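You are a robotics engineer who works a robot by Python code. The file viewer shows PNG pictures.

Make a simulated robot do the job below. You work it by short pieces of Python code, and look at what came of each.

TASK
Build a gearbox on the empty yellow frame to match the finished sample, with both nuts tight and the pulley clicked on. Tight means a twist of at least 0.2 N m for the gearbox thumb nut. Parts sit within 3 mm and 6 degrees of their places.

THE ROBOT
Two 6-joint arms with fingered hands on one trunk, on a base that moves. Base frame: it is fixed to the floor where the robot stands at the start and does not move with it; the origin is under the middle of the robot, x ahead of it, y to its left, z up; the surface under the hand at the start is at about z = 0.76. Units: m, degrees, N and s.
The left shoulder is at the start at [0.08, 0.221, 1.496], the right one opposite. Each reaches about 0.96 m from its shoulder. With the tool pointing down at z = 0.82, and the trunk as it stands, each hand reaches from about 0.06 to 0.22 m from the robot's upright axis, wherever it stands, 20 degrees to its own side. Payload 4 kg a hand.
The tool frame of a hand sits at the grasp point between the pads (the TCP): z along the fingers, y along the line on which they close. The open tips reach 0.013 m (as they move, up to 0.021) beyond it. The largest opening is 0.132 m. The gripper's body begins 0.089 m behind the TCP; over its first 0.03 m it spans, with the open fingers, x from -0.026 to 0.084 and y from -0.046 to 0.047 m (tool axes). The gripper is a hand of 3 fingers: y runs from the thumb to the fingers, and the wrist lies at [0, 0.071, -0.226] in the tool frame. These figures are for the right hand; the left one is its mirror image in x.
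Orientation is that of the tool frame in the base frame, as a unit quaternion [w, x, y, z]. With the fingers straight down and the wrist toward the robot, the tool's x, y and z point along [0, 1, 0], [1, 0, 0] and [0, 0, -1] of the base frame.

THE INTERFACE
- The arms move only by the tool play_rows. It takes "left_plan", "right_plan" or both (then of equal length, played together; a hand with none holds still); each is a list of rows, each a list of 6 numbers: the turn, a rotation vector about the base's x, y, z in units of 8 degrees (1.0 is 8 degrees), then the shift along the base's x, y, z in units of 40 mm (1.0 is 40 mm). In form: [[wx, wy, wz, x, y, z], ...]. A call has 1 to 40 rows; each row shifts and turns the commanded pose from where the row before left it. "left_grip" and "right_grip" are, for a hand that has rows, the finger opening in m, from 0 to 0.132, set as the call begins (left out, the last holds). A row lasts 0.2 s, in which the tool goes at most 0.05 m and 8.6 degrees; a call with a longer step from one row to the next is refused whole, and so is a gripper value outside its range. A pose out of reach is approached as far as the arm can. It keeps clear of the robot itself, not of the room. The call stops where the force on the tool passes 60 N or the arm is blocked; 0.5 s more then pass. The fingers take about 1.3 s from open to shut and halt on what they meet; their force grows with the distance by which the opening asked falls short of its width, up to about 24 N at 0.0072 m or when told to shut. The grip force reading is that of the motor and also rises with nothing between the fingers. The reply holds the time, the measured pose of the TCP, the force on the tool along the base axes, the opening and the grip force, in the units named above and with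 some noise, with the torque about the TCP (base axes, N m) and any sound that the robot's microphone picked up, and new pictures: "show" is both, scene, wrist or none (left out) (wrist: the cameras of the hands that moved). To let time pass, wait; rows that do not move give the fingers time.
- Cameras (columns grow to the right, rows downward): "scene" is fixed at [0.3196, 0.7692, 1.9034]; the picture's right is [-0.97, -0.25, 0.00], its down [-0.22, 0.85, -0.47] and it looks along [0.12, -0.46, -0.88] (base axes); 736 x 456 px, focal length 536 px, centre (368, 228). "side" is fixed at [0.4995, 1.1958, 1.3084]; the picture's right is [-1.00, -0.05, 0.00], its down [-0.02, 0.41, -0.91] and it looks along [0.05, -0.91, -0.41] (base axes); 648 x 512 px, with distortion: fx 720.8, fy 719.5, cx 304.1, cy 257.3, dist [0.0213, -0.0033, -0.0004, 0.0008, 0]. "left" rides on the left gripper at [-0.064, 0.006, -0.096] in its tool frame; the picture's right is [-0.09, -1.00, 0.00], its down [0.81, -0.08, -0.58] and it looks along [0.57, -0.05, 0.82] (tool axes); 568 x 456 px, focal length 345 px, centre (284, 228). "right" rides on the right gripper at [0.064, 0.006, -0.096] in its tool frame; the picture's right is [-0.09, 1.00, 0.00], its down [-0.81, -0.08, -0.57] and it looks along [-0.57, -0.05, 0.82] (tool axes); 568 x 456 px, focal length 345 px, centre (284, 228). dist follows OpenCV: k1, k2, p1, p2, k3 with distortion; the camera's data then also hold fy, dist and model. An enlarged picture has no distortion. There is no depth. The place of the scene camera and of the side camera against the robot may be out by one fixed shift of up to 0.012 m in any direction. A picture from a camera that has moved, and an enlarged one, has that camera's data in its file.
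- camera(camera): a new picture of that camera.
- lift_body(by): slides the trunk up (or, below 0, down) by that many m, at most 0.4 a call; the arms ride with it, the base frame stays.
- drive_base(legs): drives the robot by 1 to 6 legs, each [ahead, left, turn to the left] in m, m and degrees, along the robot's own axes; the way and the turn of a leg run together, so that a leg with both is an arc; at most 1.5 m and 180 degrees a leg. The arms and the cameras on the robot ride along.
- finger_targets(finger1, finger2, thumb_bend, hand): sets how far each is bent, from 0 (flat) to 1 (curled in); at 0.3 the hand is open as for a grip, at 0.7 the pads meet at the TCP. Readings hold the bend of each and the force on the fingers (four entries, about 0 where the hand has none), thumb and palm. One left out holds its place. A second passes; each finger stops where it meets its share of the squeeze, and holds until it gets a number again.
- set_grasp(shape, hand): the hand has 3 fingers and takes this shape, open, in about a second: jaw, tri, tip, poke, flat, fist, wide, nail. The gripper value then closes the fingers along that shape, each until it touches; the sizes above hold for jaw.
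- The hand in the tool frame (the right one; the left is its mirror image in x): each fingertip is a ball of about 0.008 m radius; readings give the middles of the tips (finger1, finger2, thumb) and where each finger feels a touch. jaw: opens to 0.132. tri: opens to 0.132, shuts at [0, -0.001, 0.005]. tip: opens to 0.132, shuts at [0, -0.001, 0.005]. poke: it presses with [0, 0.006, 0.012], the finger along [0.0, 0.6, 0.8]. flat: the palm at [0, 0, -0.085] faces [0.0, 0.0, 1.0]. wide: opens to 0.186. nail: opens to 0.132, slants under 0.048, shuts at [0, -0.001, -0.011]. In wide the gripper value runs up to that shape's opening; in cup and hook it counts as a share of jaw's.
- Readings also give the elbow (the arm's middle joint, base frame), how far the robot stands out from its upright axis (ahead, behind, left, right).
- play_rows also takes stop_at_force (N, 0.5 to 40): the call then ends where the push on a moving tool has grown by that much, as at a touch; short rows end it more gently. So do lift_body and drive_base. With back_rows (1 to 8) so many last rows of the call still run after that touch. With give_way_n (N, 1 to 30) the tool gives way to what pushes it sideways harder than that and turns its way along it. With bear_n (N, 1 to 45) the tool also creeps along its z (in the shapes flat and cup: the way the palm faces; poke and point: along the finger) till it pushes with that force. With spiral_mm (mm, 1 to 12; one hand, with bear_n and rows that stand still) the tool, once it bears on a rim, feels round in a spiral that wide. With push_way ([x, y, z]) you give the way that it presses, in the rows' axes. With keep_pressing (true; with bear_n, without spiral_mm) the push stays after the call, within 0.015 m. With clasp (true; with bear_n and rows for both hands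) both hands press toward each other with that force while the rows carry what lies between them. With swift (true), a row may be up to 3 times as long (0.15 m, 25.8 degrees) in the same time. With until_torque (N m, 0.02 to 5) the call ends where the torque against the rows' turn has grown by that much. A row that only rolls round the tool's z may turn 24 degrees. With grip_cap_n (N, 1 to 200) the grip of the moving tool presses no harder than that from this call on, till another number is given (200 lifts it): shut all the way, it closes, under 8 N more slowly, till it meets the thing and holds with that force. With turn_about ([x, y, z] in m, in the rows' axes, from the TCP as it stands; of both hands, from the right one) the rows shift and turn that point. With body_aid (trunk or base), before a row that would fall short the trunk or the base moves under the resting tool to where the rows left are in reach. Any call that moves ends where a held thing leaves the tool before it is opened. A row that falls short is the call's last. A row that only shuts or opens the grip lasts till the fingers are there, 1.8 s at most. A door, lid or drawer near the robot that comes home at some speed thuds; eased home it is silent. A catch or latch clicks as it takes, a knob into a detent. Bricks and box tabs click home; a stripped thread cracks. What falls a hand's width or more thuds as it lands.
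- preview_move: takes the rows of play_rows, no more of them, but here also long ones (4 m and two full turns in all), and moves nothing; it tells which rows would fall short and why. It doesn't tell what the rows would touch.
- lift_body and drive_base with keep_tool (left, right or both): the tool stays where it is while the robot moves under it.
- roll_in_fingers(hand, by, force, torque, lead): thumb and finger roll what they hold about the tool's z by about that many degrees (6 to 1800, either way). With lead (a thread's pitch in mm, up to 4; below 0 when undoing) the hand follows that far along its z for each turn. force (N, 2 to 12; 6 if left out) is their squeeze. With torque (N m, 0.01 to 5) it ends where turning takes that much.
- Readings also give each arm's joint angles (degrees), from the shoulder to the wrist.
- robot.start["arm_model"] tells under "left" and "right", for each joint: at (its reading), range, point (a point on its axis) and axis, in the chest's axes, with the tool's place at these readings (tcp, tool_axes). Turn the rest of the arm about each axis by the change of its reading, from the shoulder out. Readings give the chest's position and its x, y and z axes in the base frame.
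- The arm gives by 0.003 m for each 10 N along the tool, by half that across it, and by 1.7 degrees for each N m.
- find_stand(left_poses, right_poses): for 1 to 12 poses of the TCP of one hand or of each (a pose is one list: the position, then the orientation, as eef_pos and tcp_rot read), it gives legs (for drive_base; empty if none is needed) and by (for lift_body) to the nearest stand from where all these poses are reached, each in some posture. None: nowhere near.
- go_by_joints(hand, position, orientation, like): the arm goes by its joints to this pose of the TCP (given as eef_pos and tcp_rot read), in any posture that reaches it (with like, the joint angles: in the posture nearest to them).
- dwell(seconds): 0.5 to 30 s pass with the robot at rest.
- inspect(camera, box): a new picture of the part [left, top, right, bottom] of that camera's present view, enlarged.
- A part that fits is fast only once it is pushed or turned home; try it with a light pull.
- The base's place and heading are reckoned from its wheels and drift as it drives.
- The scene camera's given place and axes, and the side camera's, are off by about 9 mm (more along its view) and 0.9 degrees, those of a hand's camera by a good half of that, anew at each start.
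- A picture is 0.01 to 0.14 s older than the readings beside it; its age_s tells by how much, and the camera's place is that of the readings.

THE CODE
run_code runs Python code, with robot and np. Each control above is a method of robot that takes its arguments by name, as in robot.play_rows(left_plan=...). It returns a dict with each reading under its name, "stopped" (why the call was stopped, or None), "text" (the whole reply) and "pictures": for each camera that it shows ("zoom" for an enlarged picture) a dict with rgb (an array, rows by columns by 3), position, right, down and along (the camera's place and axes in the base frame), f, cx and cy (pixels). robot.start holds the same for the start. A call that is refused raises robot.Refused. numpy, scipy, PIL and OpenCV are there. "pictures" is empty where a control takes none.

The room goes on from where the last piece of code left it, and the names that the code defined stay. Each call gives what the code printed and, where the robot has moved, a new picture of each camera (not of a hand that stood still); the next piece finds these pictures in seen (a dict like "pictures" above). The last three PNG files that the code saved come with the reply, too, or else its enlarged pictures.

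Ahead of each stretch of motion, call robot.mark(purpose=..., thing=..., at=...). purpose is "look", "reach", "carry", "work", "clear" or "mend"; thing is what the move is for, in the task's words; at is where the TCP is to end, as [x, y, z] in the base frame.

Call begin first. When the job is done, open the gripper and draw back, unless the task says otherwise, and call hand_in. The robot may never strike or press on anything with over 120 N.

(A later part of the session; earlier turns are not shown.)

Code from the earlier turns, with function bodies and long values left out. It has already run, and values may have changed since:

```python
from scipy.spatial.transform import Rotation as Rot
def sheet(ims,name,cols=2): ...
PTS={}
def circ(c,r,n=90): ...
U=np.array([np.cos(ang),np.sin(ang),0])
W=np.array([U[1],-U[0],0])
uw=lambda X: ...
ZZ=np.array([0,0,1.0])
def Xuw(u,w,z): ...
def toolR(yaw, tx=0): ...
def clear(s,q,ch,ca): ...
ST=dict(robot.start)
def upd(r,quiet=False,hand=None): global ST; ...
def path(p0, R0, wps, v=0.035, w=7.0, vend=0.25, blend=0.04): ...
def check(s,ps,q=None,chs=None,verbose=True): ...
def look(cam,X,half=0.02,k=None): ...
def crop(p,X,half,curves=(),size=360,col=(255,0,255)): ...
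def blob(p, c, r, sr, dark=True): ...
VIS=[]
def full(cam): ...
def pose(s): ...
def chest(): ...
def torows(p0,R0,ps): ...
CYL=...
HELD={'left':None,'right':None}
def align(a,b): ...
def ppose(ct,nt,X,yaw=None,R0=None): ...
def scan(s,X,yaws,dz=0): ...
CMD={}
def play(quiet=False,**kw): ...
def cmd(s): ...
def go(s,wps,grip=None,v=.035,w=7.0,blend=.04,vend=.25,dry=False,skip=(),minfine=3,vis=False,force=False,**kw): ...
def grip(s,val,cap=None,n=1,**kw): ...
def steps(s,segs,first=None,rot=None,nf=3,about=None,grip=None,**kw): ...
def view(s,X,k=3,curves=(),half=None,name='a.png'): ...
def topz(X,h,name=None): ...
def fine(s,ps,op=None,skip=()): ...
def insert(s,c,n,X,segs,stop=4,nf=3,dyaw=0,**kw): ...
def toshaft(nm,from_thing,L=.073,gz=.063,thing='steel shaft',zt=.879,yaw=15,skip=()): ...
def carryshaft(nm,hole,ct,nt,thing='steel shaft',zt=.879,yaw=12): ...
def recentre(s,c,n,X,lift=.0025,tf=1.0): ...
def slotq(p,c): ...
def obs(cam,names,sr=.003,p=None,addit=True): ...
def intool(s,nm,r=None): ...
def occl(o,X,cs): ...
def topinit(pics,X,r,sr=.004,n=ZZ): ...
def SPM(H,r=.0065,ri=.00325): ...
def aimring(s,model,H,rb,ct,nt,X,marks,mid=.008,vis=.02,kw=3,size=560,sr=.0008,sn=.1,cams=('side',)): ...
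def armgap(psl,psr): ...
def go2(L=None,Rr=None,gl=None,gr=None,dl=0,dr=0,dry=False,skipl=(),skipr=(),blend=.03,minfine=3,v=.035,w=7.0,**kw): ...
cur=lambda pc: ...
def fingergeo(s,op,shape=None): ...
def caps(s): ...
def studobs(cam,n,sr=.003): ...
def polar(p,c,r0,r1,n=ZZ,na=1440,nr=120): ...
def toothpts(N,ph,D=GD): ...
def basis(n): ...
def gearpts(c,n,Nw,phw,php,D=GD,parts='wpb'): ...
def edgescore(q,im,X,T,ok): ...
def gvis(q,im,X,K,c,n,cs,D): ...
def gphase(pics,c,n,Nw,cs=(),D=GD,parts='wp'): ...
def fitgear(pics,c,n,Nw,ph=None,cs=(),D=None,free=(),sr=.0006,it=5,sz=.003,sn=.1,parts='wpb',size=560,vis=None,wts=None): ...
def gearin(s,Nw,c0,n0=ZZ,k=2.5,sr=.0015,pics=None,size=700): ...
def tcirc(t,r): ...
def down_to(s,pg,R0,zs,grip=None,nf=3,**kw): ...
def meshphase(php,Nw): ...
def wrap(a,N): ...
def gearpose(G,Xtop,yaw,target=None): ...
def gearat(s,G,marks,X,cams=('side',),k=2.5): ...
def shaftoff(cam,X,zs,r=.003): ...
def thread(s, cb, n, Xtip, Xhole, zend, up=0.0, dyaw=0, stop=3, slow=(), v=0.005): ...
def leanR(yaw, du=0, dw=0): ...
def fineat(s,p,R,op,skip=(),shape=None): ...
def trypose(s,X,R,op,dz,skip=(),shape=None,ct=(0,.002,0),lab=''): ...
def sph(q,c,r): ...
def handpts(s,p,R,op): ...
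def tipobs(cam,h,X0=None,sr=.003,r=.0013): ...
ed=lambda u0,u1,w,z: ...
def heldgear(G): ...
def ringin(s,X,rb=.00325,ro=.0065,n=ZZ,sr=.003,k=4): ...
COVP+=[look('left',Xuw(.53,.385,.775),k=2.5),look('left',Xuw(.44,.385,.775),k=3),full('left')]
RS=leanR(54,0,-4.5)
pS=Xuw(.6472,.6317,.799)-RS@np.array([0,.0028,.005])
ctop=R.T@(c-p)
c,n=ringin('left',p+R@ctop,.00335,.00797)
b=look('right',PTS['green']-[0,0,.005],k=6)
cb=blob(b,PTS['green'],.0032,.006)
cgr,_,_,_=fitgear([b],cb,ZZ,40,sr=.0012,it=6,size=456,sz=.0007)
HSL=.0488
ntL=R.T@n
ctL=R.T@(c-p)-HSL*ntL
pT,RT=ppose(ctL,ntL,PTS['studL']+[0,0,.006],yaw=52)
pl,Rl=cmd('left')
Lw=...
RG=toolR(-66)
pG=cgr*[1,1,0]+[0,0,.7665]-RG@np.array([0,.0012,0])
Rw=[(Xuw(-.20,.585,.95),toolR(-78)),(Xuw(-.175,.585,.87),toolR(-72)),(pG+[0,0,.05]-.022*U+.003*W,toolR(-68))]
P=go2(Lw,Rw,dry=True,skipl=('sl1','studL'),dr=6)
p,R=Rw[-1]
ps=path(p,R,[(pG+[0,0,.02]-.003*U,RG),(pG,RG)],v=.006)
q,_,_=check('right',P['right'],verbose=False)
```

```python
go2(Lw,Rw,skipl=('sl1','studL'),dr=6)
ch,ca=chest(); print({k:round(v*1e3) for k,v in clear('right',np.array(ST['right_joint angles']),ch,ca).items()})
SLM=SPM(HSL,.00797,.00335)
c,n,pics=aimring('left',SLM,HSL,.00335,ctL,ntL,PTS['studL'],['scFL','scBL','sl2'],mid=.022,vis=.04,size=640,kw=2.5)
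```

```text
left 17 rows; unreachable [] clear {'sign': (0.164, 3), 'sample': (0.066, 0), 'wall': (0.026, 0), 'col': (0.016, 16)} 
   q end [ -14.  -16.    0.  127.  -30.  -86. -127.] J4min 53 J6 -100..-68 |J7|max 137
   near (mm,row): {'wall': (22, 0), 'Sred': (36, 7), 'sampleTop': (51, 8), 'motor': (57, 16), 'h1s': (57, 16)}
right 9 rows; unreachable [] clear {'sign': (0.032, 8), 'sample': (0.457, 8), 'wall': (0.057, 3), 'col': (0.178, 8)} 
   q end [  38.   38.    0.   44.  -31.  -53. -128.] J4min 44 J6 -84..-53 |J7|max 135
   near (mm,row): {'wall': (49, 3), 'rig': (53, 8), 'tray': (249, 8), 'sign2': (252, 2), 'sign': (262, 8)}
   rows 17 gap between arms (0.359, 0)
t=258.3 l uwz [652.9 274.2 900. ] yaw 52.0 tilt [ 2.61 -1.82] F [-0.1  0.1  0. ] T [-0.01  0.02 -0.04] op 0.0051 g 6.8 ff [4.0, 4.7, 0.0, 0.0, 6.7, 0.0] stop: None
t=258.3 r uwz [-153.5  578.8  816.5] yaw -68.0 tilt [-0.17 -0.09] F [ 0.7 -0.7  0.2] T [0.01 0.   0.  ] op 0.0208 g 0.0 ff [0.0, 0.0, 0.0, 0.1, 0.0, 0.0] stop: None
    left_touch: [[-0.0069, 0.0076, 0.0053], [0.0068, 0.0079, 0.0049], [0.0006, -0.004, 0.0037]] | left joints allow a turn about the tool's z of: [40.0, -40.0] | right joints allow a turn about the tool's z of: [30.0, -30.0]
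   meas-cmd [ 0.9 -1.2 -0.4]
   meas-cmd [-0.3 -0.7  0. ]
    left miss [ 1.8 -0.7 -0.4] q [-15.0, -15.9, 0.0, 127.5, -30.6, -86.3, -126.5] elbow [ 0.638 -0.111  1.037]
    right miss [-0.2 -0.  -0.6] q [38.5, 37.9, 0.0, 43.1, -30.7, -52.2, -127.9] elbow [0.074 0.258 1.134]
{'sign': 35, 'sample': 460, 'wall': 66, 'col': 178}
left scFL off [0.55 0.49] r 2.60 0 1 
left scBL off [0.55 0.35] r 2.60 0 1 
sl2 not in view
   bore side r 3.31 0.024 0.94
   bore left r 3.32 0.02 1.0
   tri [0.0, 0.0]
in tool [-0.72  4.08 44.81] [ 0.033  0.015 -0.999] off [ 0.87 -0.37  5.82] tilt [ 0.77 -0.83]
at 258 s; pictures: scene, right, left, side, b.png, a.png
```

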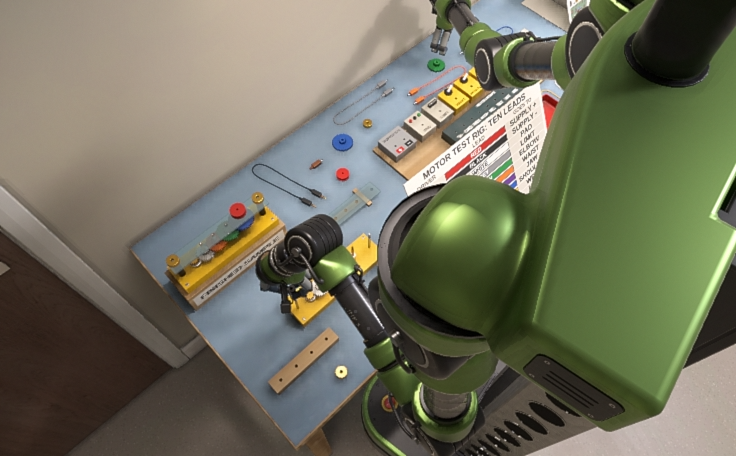

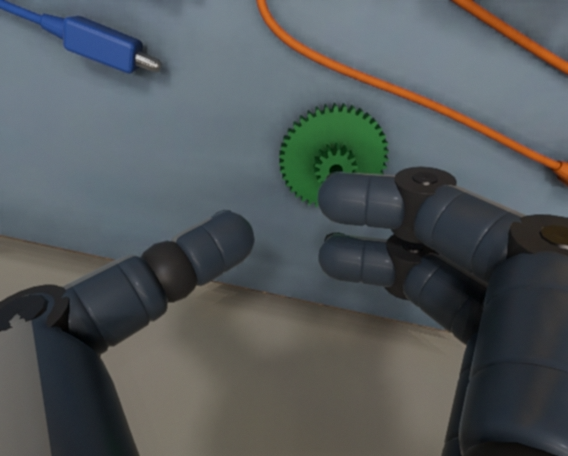

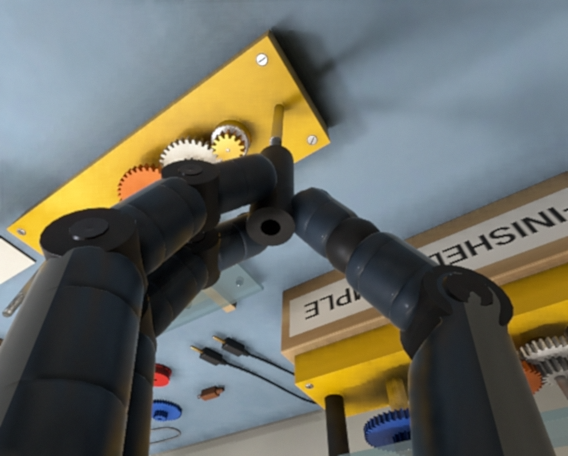

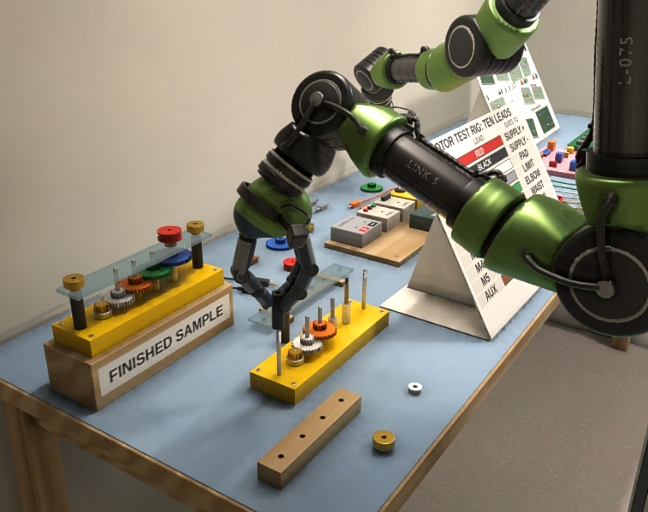

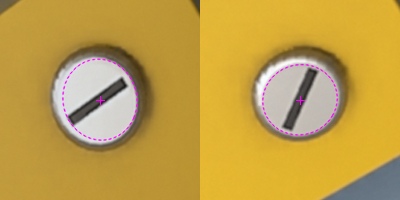

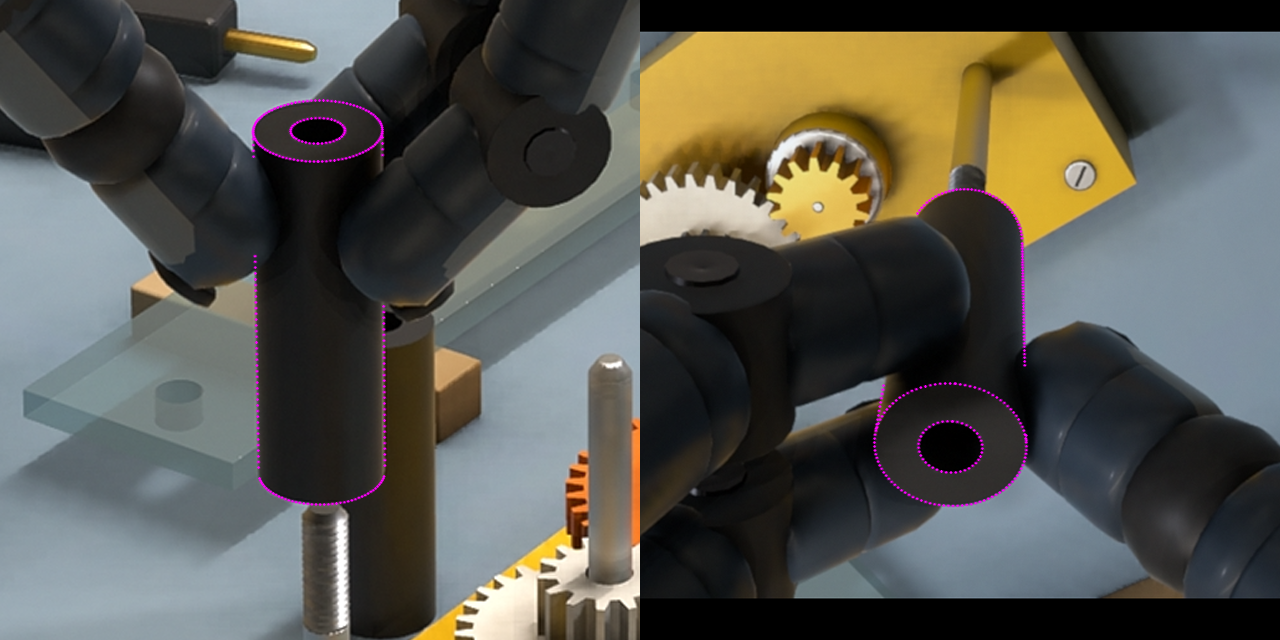

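```python
t=robot.preview_move(left_plan=[[0,0,0,0,0,-.18]]*10)['text']; print(t[:200]); assert 'every row' in t
r=thread('left',c,n,PTS['studL'],PTS['studL'],.7838,stop=4)
a,b=view('left',PTS['studL']-[0,0,.035],k=2.0)
```

```text
every row is in reach
left fingertips at the last pose, as now bent (base frame): [[0.56, 0.427, 0.823], [0.568, 0.405, 0.824], [0.583, 0.423, 0.824]]
t=261.0 l uwz [651.7 275.5 875. ] yaw 52.0 tilt [ 2.   -1.17] F [-0.   0.5 -1.1] T [-0.03 -0.02  0.  ] op 0.005 g 7.5 ff [4.1, 4.8, 0.0, 0.1, 6.7, 0.0] stop: stopped in row 11 (left hand): the force on the tool changed by as much as was asked; the commanded pose now lies on the row's line, as far along as the tool got
    left_touch: [[-0.0071, 0.0078, 0.005], [0.0068, 0.007, 0.0043], [0.0018, -0.0044, 0.0042]] | left joints allow a turn about the tool's z of: [40.0, -40.0] | stopped in row 11 (left hand): the force on the tool changed by as much as was asked; the commanded pose now lies on the row's line, as far along as the tool got
   rows 21 part end [ 0.2  0.6 46.8]
at 261 s; pictures: scene, left, side, a.png
```

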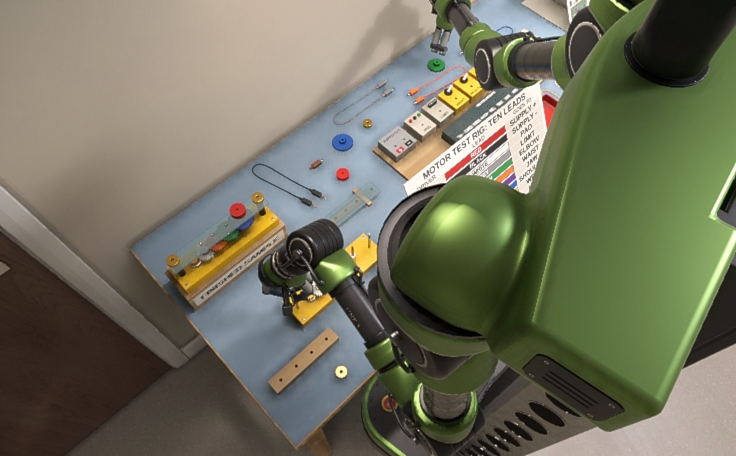

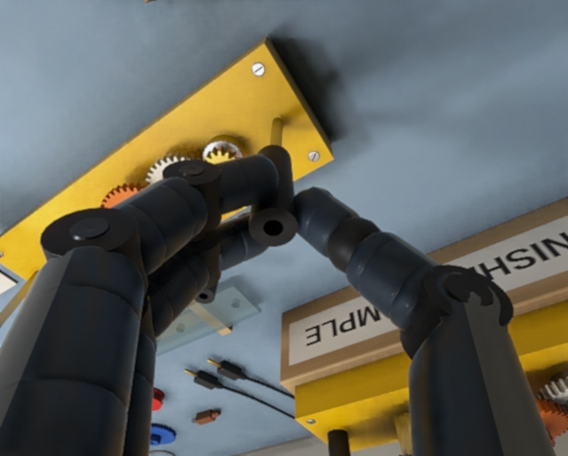

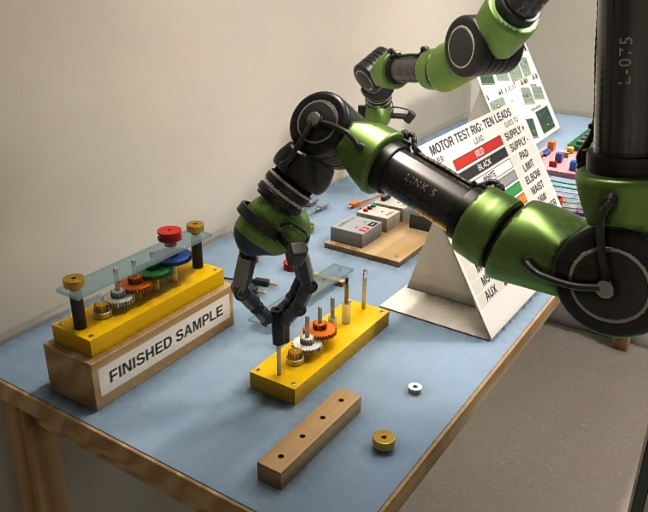

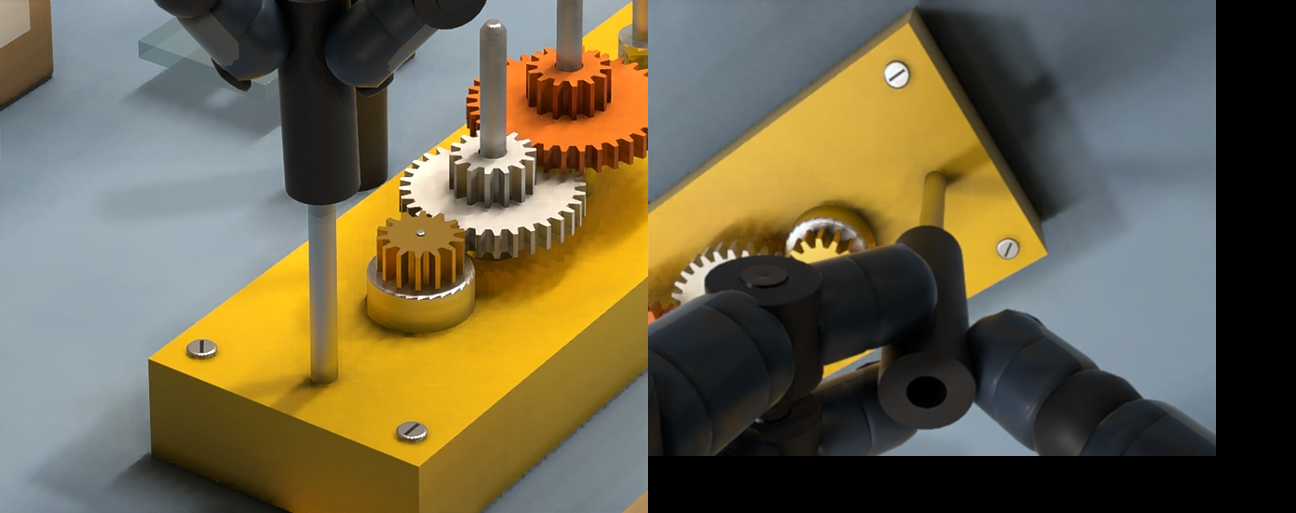

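```python
p,R=pose('left'); ctL=np.array([-.00072,.00408,.04481]); ntL=np.array([.033,.015,-.999]); ntL/=np.linalg.norm(ntL)
c,n,pics=aimring('left',SLM,HSL,.00335,ctL,ntL,PTS['studL']*[1,1,0]+[0,0,.7838],['scFL','scBL'],mid=.022,vis=.04,size=640,kw=2.5)
g,o,pp=shaftoff('side',PTS['studL'],[.795,.805,.815,.822]); print('sleeve',((c-PTS['studL'])@g*1e3).round(2))
g,o,pp=shaftoff('left',PTS['studL'],[.790,.797,.804]); print('sleeve',((c-PTS['studL'])@g*1e3).round(2))
```

```text
left scFL off [ 0.26 -0.03] r 2.60 0 1 
left scBL off [ 0.13 -0.31] r 2.60 0 1 
   bore side r 3.29 0.035 0.86
   bore left r 3.31 0.035 1.0
   tri [0.0001, 0.0001]
in tool [-0.7   5.06 44.15] [ 0.028 -0.024 -0.999] off [-0.63  0.06 47.62] tilt [2.06 0.93]
lateral dir [-0.6 -0.8  0. ] offs [ 0.1  -0.    0.15 -0.  ]
sleeve 0.32
lateral dir [-0.79 -0.61  0.  ] offs [-0.1  -0.05 -0.  ]
sleeve 0.45
at 261 s; pictures: b.png, a.png
```

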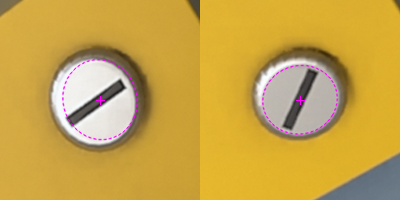

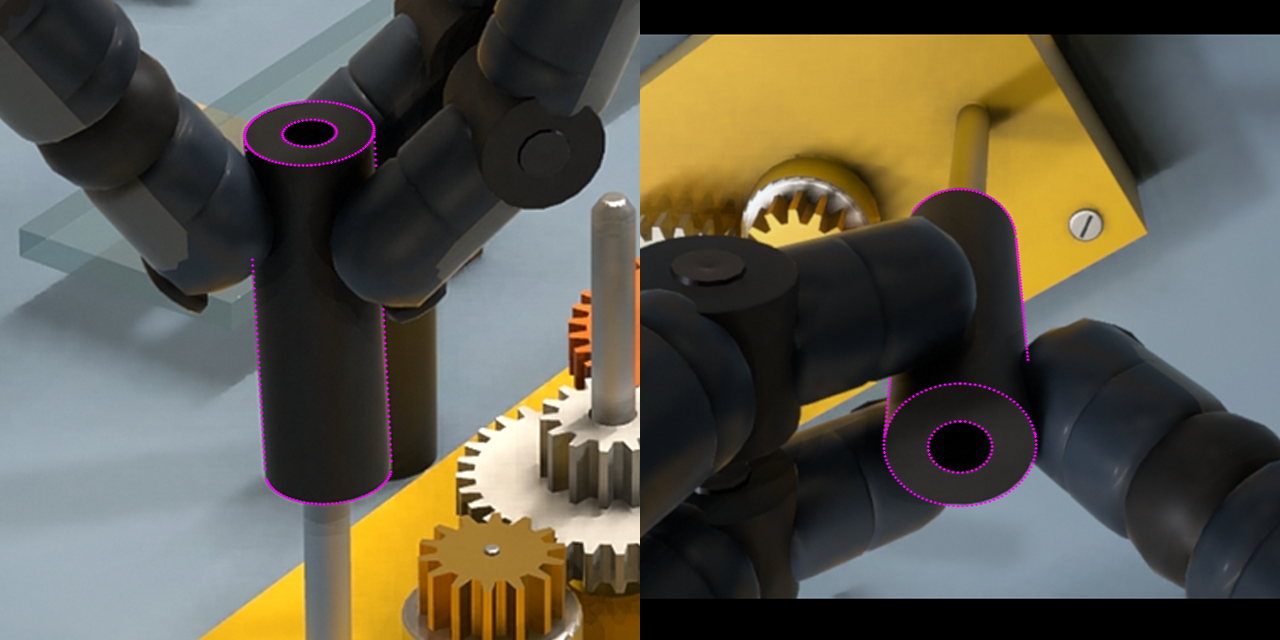

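```python
p,R=pose('left'); Rc=Rot.from_matrix(align(n,ZZ)).as_rotvec(); X0=PTS['studL']*[1,1,0]; K=[(c*[1,1,0]+.5*(X0-c*[1,1,0])+[0,0,c[2]+.0008],.5),(X0+[0,0,c[2]+.0008],1)]
z=c[2]+.0008
for d in[.0015,.0015,.002,.003]+[.005]*6+[(z-.008-.03-.7838)/4]*4: z-=d; K.append((X0+[0,0,z],1))
ps=[(x+Rot.from_rotvec(t*Rc).as_matrix()@(p-c),Rot.from_rotvec(t*Rc).as_matrix()@R) for x,t in K]
ctL=R.T@(c-p); ntL=R.T@n
r=play(left_plan=torows(p,R,ps),stop_at_force=4); full('left'); p,R=pose('left'); print(uw(p+R@ctL-X0)*1e3)
a,b=view('left',PTS['studL']-[0,0,.035],k=2.0)
```

```text
t=262.8 l uwz [650.6 275.2 876.4] yaw 52.2 tilt [ 0.09 -1.98] F [-0.6 -0.7  1.5] T [-0.02 -0.05 -0.01] op 0.0051 g 7.1 ff [5.0, 5.6, 0.0, 0.0, 7.8, 0.1] stop: stopped in row 6 (left hand): the force on the tool changed by as much as was asked; the commanded pose now lies on the row's line, as far along as the tool got
    left_touch: [[-0.0074, 0.0072, 0.0054], [0.0068, 0.0068, 0.0039], [0.001, -0.004, 0.0033]] | left joints allow a turn about the tool's z of: [40.0, -40.0] | stopped in row 6 (left hand): the force on the tool changed by as much as was asked; the commanded pose now lies on the row's line, as far along as the tool got
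[  0.3873   0.0538 832.5192]
at 263 s; pictures: scene, side, a.png
```

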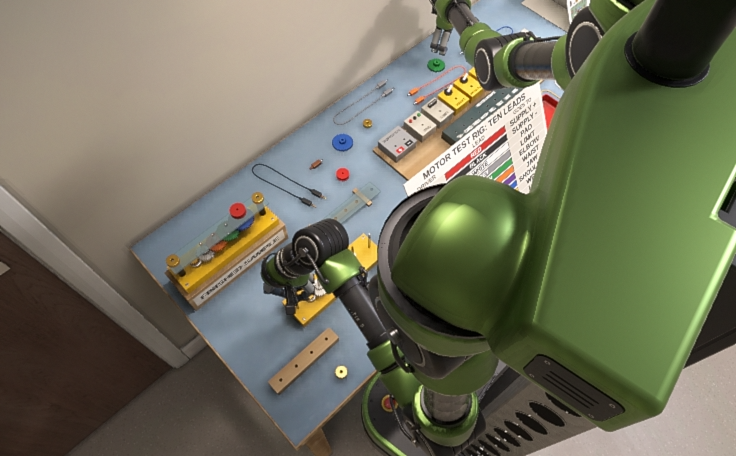

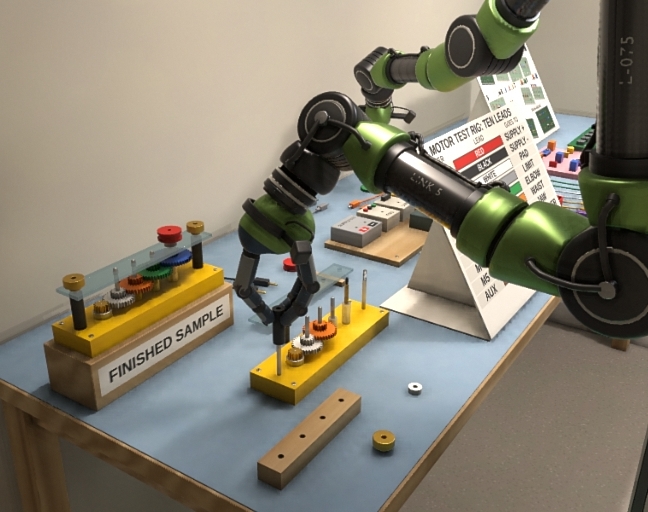

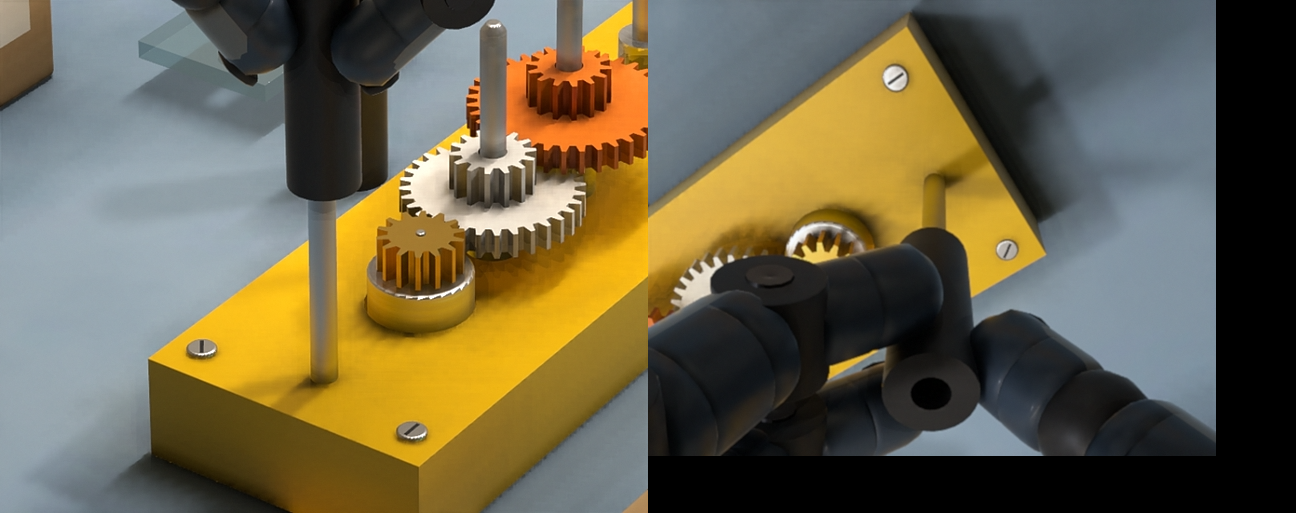

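```python
c,n,pics=aimring('left',SLM,HSL,.00335,ctL,ntL,PTS['studL']*[1,1,0]+[0,0,.7838],['scFL','scBL'],mid=.022,vis=.04,size=640,kw=2.5)
g,o,pp=shaftoff('side',PTS['studL'],[.795,.805,.815,.822]); print('sleeve',((c-PTS['studL'])@g*1e3).round(2))
g,o,pp=shaftoff('left',PTS['studL'],[.790,.797,.804]); print('sleeve',((c-PTS['studL'])@g*1e3).round(2))
a=look('side',PTS['studR']-[0,0,.012],k=6); a2=look('side',PTS['studL']-[0,0,.02],k=6)
sheet([crop(a,PTS['studR']-[0,0,.012],.016,[circ(PTS['studR']*[1,1,0]+[0,0,z],.003) for z in(.8328,)],700),crop(a2,PTS['studL']-[0,0,.018],.016,[],700)],'b.png')
```

```text
left scFL off [0.57 0.56] r 2.60 0 1 
left scBL off [0.4  0.51] r 2.60 0 1 
   bore side r 3.27 0.02 1.0
   bore left r 3.30 0.02 1.0
   tri [0.0, 0.0]
in tool [-0.3   5.54 44.12] [ 0.028 -0.026 -0.999] off [-0.63 -0.28 48.75] tilt [0.29 0.16]
lateral dir [-0.6 -0.8  0. ] offs [ 0.05 -0.    0.1  -0.  ]
sleeve 0.59
lateral dir [-0.83 -0.55  0.  ] offs [-0.15 -0.1  -0.05]
sleeve 0.66
at 263 s; pictures: a.png, b.png
```

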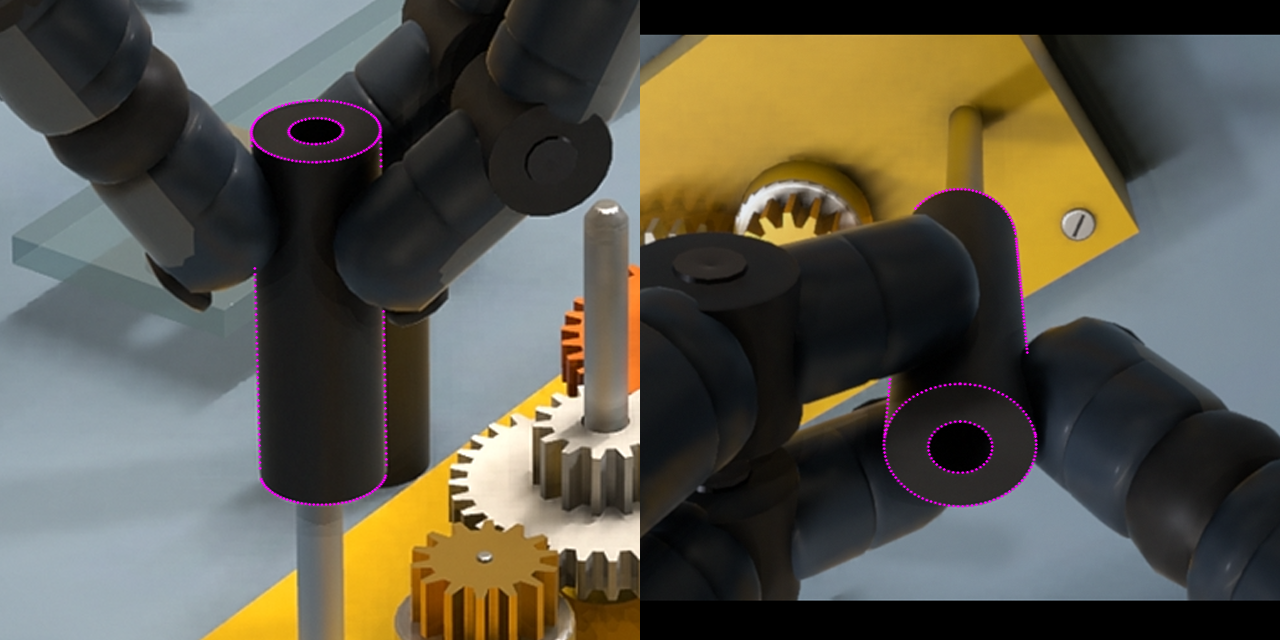

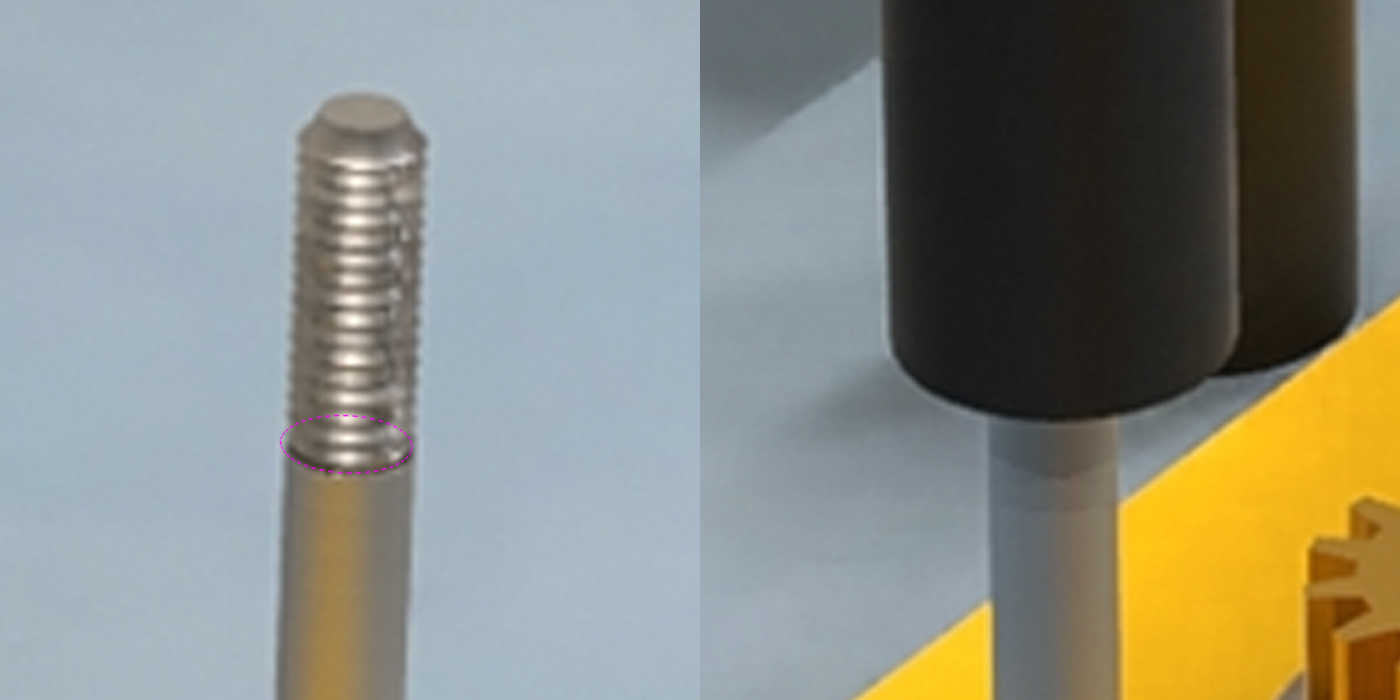

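```python
p,R=pose('left'); ctL=R.T@(c-p); ntL=R.T@n
r=steps('left',[(1.0,1),(.3,2)],first=(.75,.35),nf=3)
c,n,pics=aimring('left',SLM,HSL,.00335,ctL,ntL,PTS['studL']*[1,1,0]+[0,0,.7838],['scFL','scBL'],mid=.022,vis=.04,size=640,kw=2.5)
```

```text
t=263.4 l uwz [651.7 274.6 878. ] yaw 52.2 tilt [ 0.09 -1.98] F [ 0.3 -0.7 -0.1] T [0.01 0.02 0.02] op 0.005 g 6.8 ff [4.4, 5.4, 0.1, 0.1, 7.4, 0.0] stop: None
    left_touch: [[-0.0071, 0.0071, 0.0047], [0.0067, 0.0069, 0.0047], [0.002, -0.0035, 0.0036]] | left joints allow a turn about the tool's z of: [40.0, -40.0]
   meas-cmd [ 0.4 -1.   0.3]
left scFL off [0.33 0.3 ] r 2.60 0 1 
left scBL off [0.31 0.36] r 2.60 0 1 
   bore side r 3.31 0.02 0.99
   bore left r 3.30 0.02 1.0
   tri [0.0001, 0.0001]
in tool [ 0.32  5.27 45.07] [ 0.021 -0.018 -1.   ] off [-0.34 -0.19 48.73] tilt [ 0.12 -0.4 ]
at 263 s; pictures: scene, side, b.png, a.png
```

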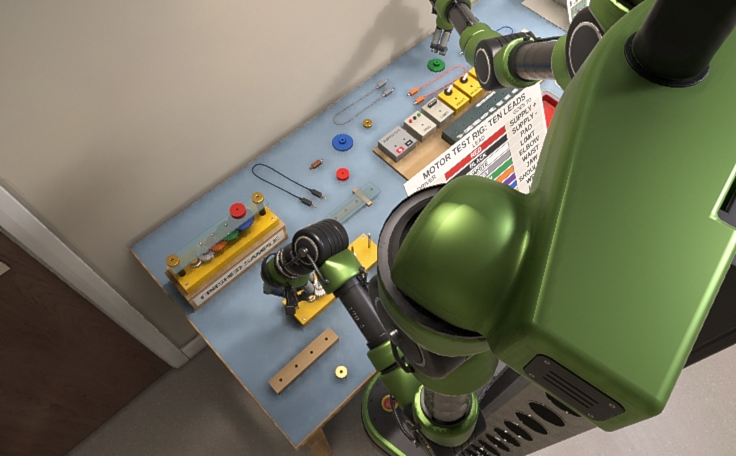

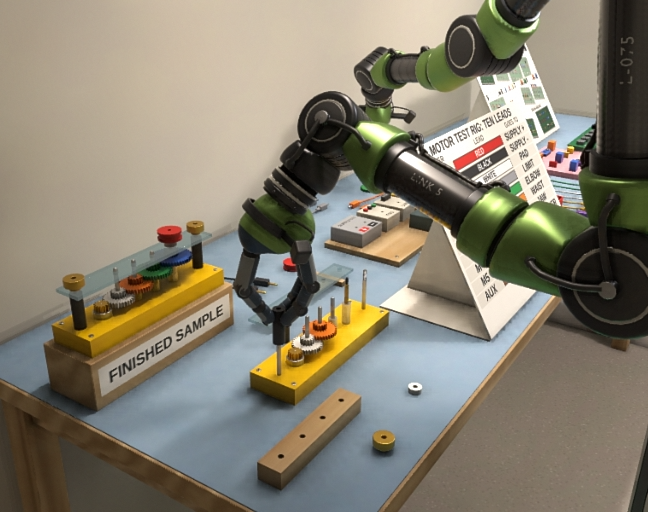

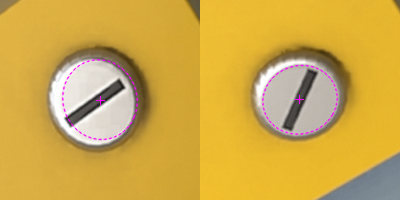

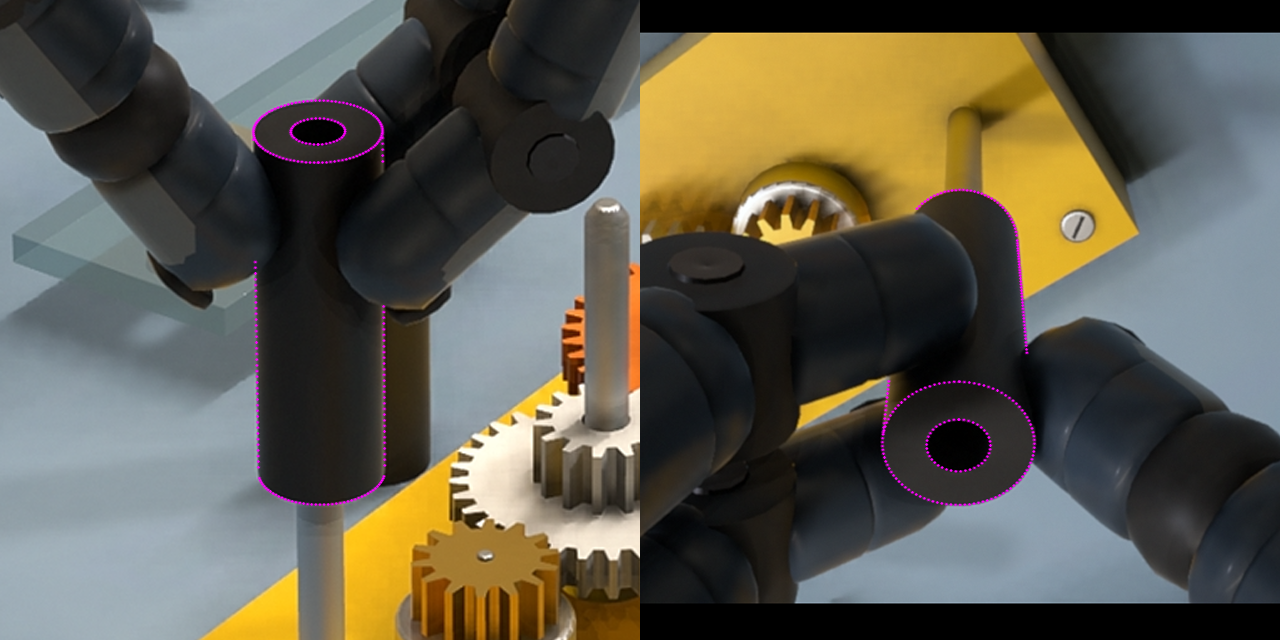

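```python
p,R=pose('left'); ctL=R.T@(c-p); ntL=R.T@n
r=steps('left',[(.6,2),(-1,2),(-4,3),(-30,6),(-14.3,5)],first=(.6,.35),nf=2,stop_at_force=4); p,R=pose('left'); print(uw(p+R@ctL-X0)*1e3)
a,b=view('left',PTS['studL']-[0,0,.035],k=2.0)
```

```text
t=267.7 l uwz [650.5 276.6 829.4] yaw 52.2 tilt [ 0.09 -1.98] F [-1.9 -0.1 -0.2] T [-0.   -0.04  0.02] op 0.0043 g 6.9 ff [4.1, 6.5, 0.1, 0.0, 5.5, 0.0] stop: None
    left_touch: [[-0.0065, 0.0086, 0.0051], [0.0073, 0.0078, 0.0048], [0.0009, -0.0032, 0.0038]] | left joints allow a turn about the tool's z of: [40.0, -60.0]
[ -0.1324   2.0545 784.3222]
at 268 s; pictures: scene, left, side, a.png
```

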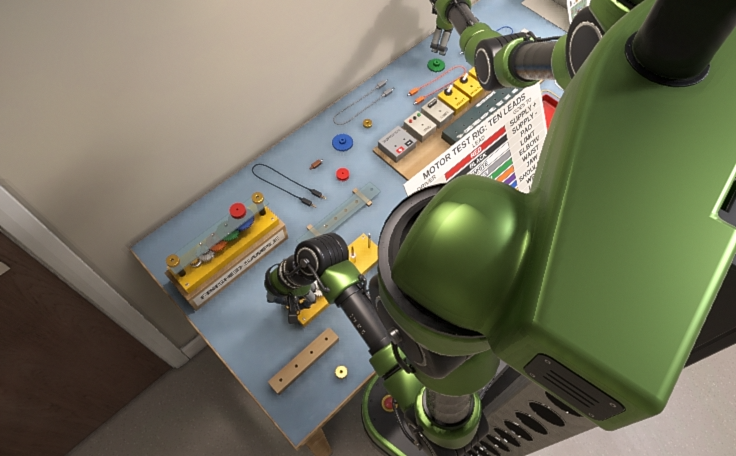

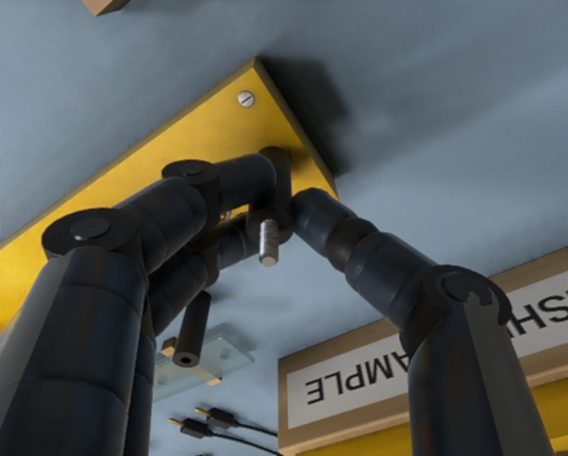

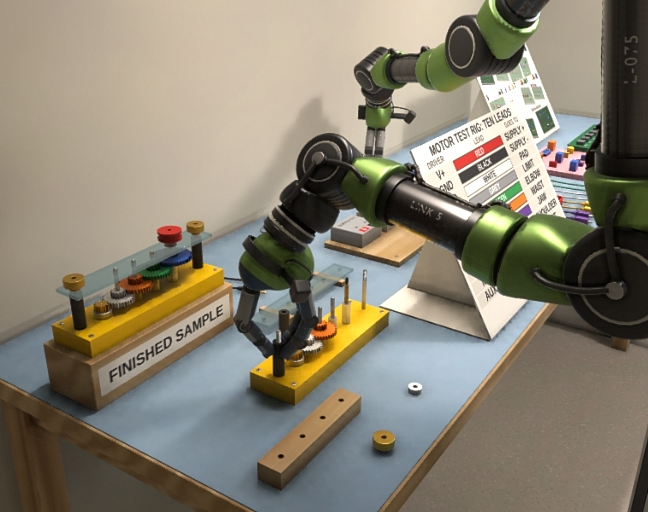

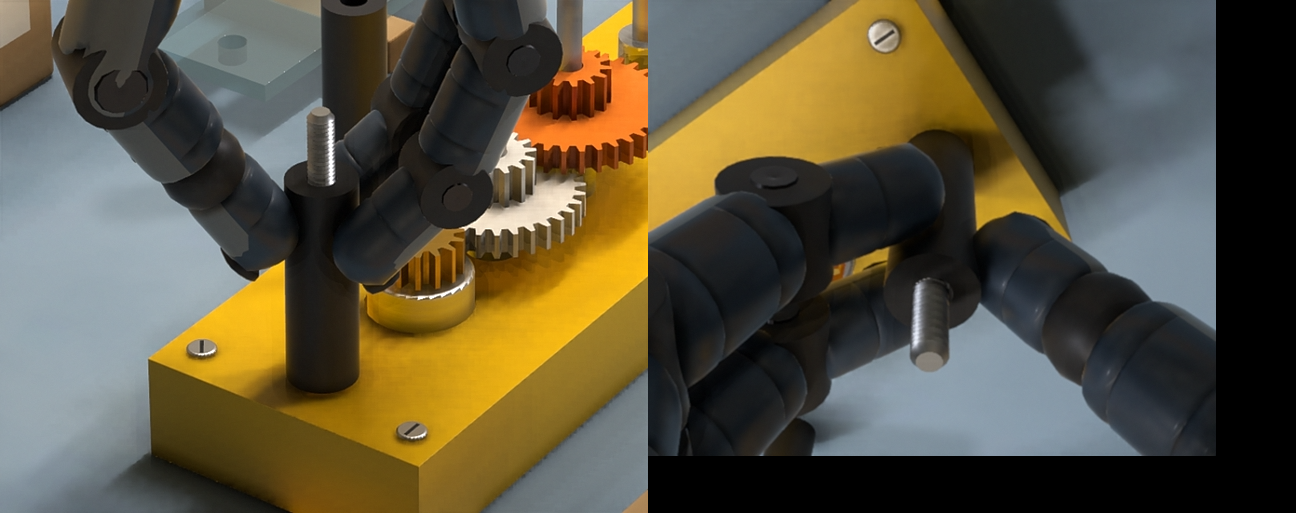

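```python
HELD['left']=None; CYL.pop('sl1'); CYL['sl1s']=(PTS['studL']*[1,1,0]+[0,0,.8327],.008)
for y in(0,15,30,45,60): trypose('left',PTS['sl2']*[1,1,0]+[0,0,.799],toolR(y),.022,0,skip=('sl2',),ct=(0,.003,.005),lab='sl2 %d'%y)
for dz in(0,.085):
  for y in(-30,-20,-10,0,10):
    for z in(.897,.824): trypose('left',PTS['studR']*[1,1,0]+[0,0,z],toolR(y),.012,dz,skip=('studR',),ct=(0,.004,.005),lab='L dz%.2f %d %.2f'%(dz,y,z))
for y in(-60,-40,-20,0,20):
    for z in(.897,.824): trypose('right',PTS['studR']*[1,1,0]+[0,0,z],toolR(y),.012,.085,skip=('studR',),ct=(0,.004,.005),shape='tip',lab='R %d %.2f'%(y,z))
```

```text
sl2 0  J4 104 J6 -58 J7 -162 {'sample': 46, 'col': 46} {'orangeW': 6, 'h2s': 12, 'h3s': 13}
sl2 15  J4 103 J6 -63 J7 -143 {'sample': 47} {'orangeW': 3, 'h2s': 10, 'orangeP': 16}
sl2 30  J4 101 J6 -71 J7 -126 {} {'orangeW': 4, 'h3s': 15, 'h2s': 16}
sl2 45  J4 99 J6 -80 J7 -112 {} {'orangeW': 9, 'h3s': 14, 'spTs': 22}
sl2 60  J4 96 J6 -90 J7 -100 {} {'orangeW': 16, 'h3s': 20, 'spTs': 24}
L dz0.00 -30 0.90 X J4 122 J6 -73 J7 -172 {'sign': 17, 'col': 45} {'sign': 18, 'h4s': 43, 'spXs': 78}
L dz0.00 -30 0.82 X J4 111 J6 -60 J7 -172 {'sign': 33, 'col': 43} {'h4s': 17, 'spXs': 21, 'sign': 33}
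L dz0.00 -20 0.90  J4 122 J6 -74 J7 -166 {'sign': 19, 'col': 46} {'sign': 21, 'h4s': 44, 'spXs': 78}
L dz0.00 -20 0.82  J4 111 J6 -61 J7 -164 {'sign': 28, 'col': 45} {'h4s': 22, 'spXs': 23, 'sign': 28}
L dz0.00 -10 0.90  J4 121 J6 -76 J7 -155 {'sign': 20, 'col': 47} {'sign': 25, 'h4s': 45, 'spXs': 79}
L dz0.00 -10 0.82  J4 110 J6 -64 J7 -151 {'sign': 23, 'col': 46} {'sign': 23, 'spXs': 25, 'h4s': 27}
L dz0.00 0 0.90  J4 120 J6 -80 J7 -145 {'sign': 20, 'col': 48} {'sign': 30, 'h4s': 46, 'spXs': 80}
L dz0.00 0 0.82  J4 110 J6 -69 J7 -139 {'sign': 15, 'col': 47} {'sign': 17, 'spXs': 27, 'h4s': 29}
L dz0.00 10 0.90  J4 119 J6 -85 J7 -135 {'sign': 21, 'col': 50} {'sign': 28, 'h4s': 48, 'spXs': 81}
L dz0.00 10 0.82  J4 108 J6 -74 J7 -129 {'sign': 6, 'col': 48} {'sign': 12, 'spXs': 29, 'h4s': 32}
L dz0.09 -30 0.90 X J4 109 J6 -58 J7 -172 {'sign': 17, 'col': 43} {'sign': 18, 'h4s': 43, 'spXs': 78}
L dz0.09 -30 0.82 X J4 96 J6 -46 J7 -172 {'sign': 33, 'col': 44} {'h4s': 17, 'spXs': 21, 'sign': 33}
L dz0.09 -20 0.90  J4 109 J6 -59 J7 -163 {'sign': 19, 'col': 45} {'sign': 21, 'h4s': 44, 'spXs': 78}
L dz0.09 -20 0.82  J4 96 J6 -47 J7 -160 {'sign': 28, 'col': 45} {'h4s': 22, 'spXs': 23, 'sign': 28}
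L dz0.09 -10 0.90  J4 108 J6 -62 J7 -150 {'sign': 20, 'col': 46} {'sign': 25, 'h4s': 45, 'spXs': 79}
L dz0.09 -10 0.82  J4 95 J6 -51 J7 -145 {'sign': 23, 'col': 46} {'sign': 23, 'spXs': 25, 'h4s': 27}
L dz0.09 0 0.90  J4 108 J6 -67 J7 -138 {'sign': 20, 'col': 47} {'sign': 30, 'h4s': 46, 'spXs': 80}
L dz0.09 0 0.82  J4 95 J6 -56 J7 -132 {'sign': 16, 'col': 47} {'sign': 17, 'spXs': 27, 'h4s': 29}
L dz0.09 10 0.90  J4 106 J6 -72 J7 -128 {'sign': 21, 'col': 48} {'sign': 28, 'h4s': 48, 'spXs': 81}
L dz0.09 10 0.82  J4 93 J6 -62 J7 -121 {'sign': 8, 'col': 49} {'sign': 12, 'spXs': 29, 'h4s': 32}
R -60 0.90  J4 101 J6 -112 J7 -76 {'sign': 7} {'sign': 18, 'h4s': 44, 'h3s': 78}
R -60 0.82  J4 88 J6 -102 J7 -68 {'sign': 8} {'h4s': 7, 'sign': 13, 'spXs': 16}
R -40 0.90  J4 105 J6 -100 J7 -91 {'sign': -16} {'sign': -5, 'h4s': 43, 'spXs': 78}
R -40 0.82  J4 92 J6 -91 J7 -83 {'sign': 8} {'sign': 13, 'h4s': 13, 'spXs': 18}
R -20 0.90  J4 108 J6 -87 J7 -107 {'sign': -8, 'col': 49} {'sign': -5, 'h4s': 44, 'spXs': 78}
R -20 0.82  J4 95 J6 -78 J7 -99 {'sign': -2, 'col': 50} {'sign': 9, 'h4s': 22, 'spXs': 23}
R 0 0.90  J4 111 J6 -74 J7 -124 {'sign': 13, 'col': 48} {'sign': 17, 'h4s': 46, 'spXs': 80}
R 0 0.82  J4 98 J6 -64 J7 -117 {'sign': -6, 'col': 48} {'sign': 7, 'spXs': 27, 'h4s': 29}
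R 20 0.90  J4 113 J6 -63 J7 -147 {'sign': 21, 'col': 47} {'sign': 27, 'h4s': 50, 'spXs': 82}
R 20 0.82  J4 100 J6 -52 J7 -141 {'sign': -2, 'col': 46} {'sign': 7, 'spXs': 32, 'h4s': 34}
at 268 s; pictures: none, as the robot has not moved
```

```python
pl,Rl=cmd('left')
robot.mark(purpose='clear',thing='black sleeve',at=[float(x) for x in pl+[0,0,.05]])
grip('left',.022)
RS=toolR(48); pS=PTS['sl2']*[1,1,0]+[0,0,.799]-RS@np.array([0,.003,.005])
robot.mark(purpose='reach',thing='second black sleeve',at=[float(x) for x in pS])
Lw=[(pl+[0,0,.045],Rl),(pl+[0,0,.065]+.012*W-.01*U,Rl),(pS+[0,0,.08]+.02*U,RS),(pS+[0,0,.04],RS)]
go('left',Lw,skip=('studL','sl1s'),blend=.02)
c,n=ringin('left',PTS['sl2'],.00335,.00797)
COVP+=[look('left',Xuw(.54,.385,.775),k=2),full('left')]
```

```text
t=268.9 l uwz [652.5 275.4 829.3] yaw 52.2 tilt [ 0.09 -1.98] F [ 0.2 -0.3  0.9] T [-0.    0.01 -0.01] op 0.0209 g 0.0 ff [0.1, 0.0, 0.1, 0.0, 0.0, 0.0] stop: None
    left_mean force: [-0.33, -1.35, 0.25] | right_mean force: [-0.05, 0.07, -0.07] | left joints allow a turn about the tool's z of: [40.0, -60.0]
   meas-cmd [ 0.4 -0.3  0.2]
   tips [[-12.3, 17.8, 6.0], [11.9, 20.3, 6.1], [0.5, -19.9, 3.7]]
left 9 rows; unreachable [] clear {'sign': (0.074, 8), 'sample': (0.071, 8), 'wall': (0.298, 6), 'col': (0.015, 0)} 
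   q end [ -32.   -2.    0.  105.  -37.  -87. -113.] J4min 105 J6 -91..-78 |J7|max 124
   near (mm,row): {'motor': (18, 0), 'h1s': (22, 0), 'sl2': (26, 8), 'h3s': (27, 8), 'motorB': (27, 0)}
t=271.3 l uwz [543.7 343.6 844.2] yaw 47.9 tilt [-0.25 -0.06] F [-0.3 -0.2 -0.3] T [0.02 0.03 0.  ] op 0.0209 g 0.0 ff [0.0, 0.0, 0.0, 0.0, 0.0, 0.0] stop: None
    left joints allow a turn about the tool's z of: [50.0, -40.0]
   meas-cmd [-0.2 -0.3  0.2]
   miss [ 0.  -0.2  0.3] q [-32.5, -2.4, 0.0, 105.2, -37.5, -87.6, -112.9]
top [540.5 342.2 807.7] tilt [-0.41  0.32] in tool [ 1.18  3.7  36.62] [ 0.007 -0.003 -1.   ] grip point [ 1.18  3.73 42.42]
at 271 s; pictures: scene, left, side, a.png
```

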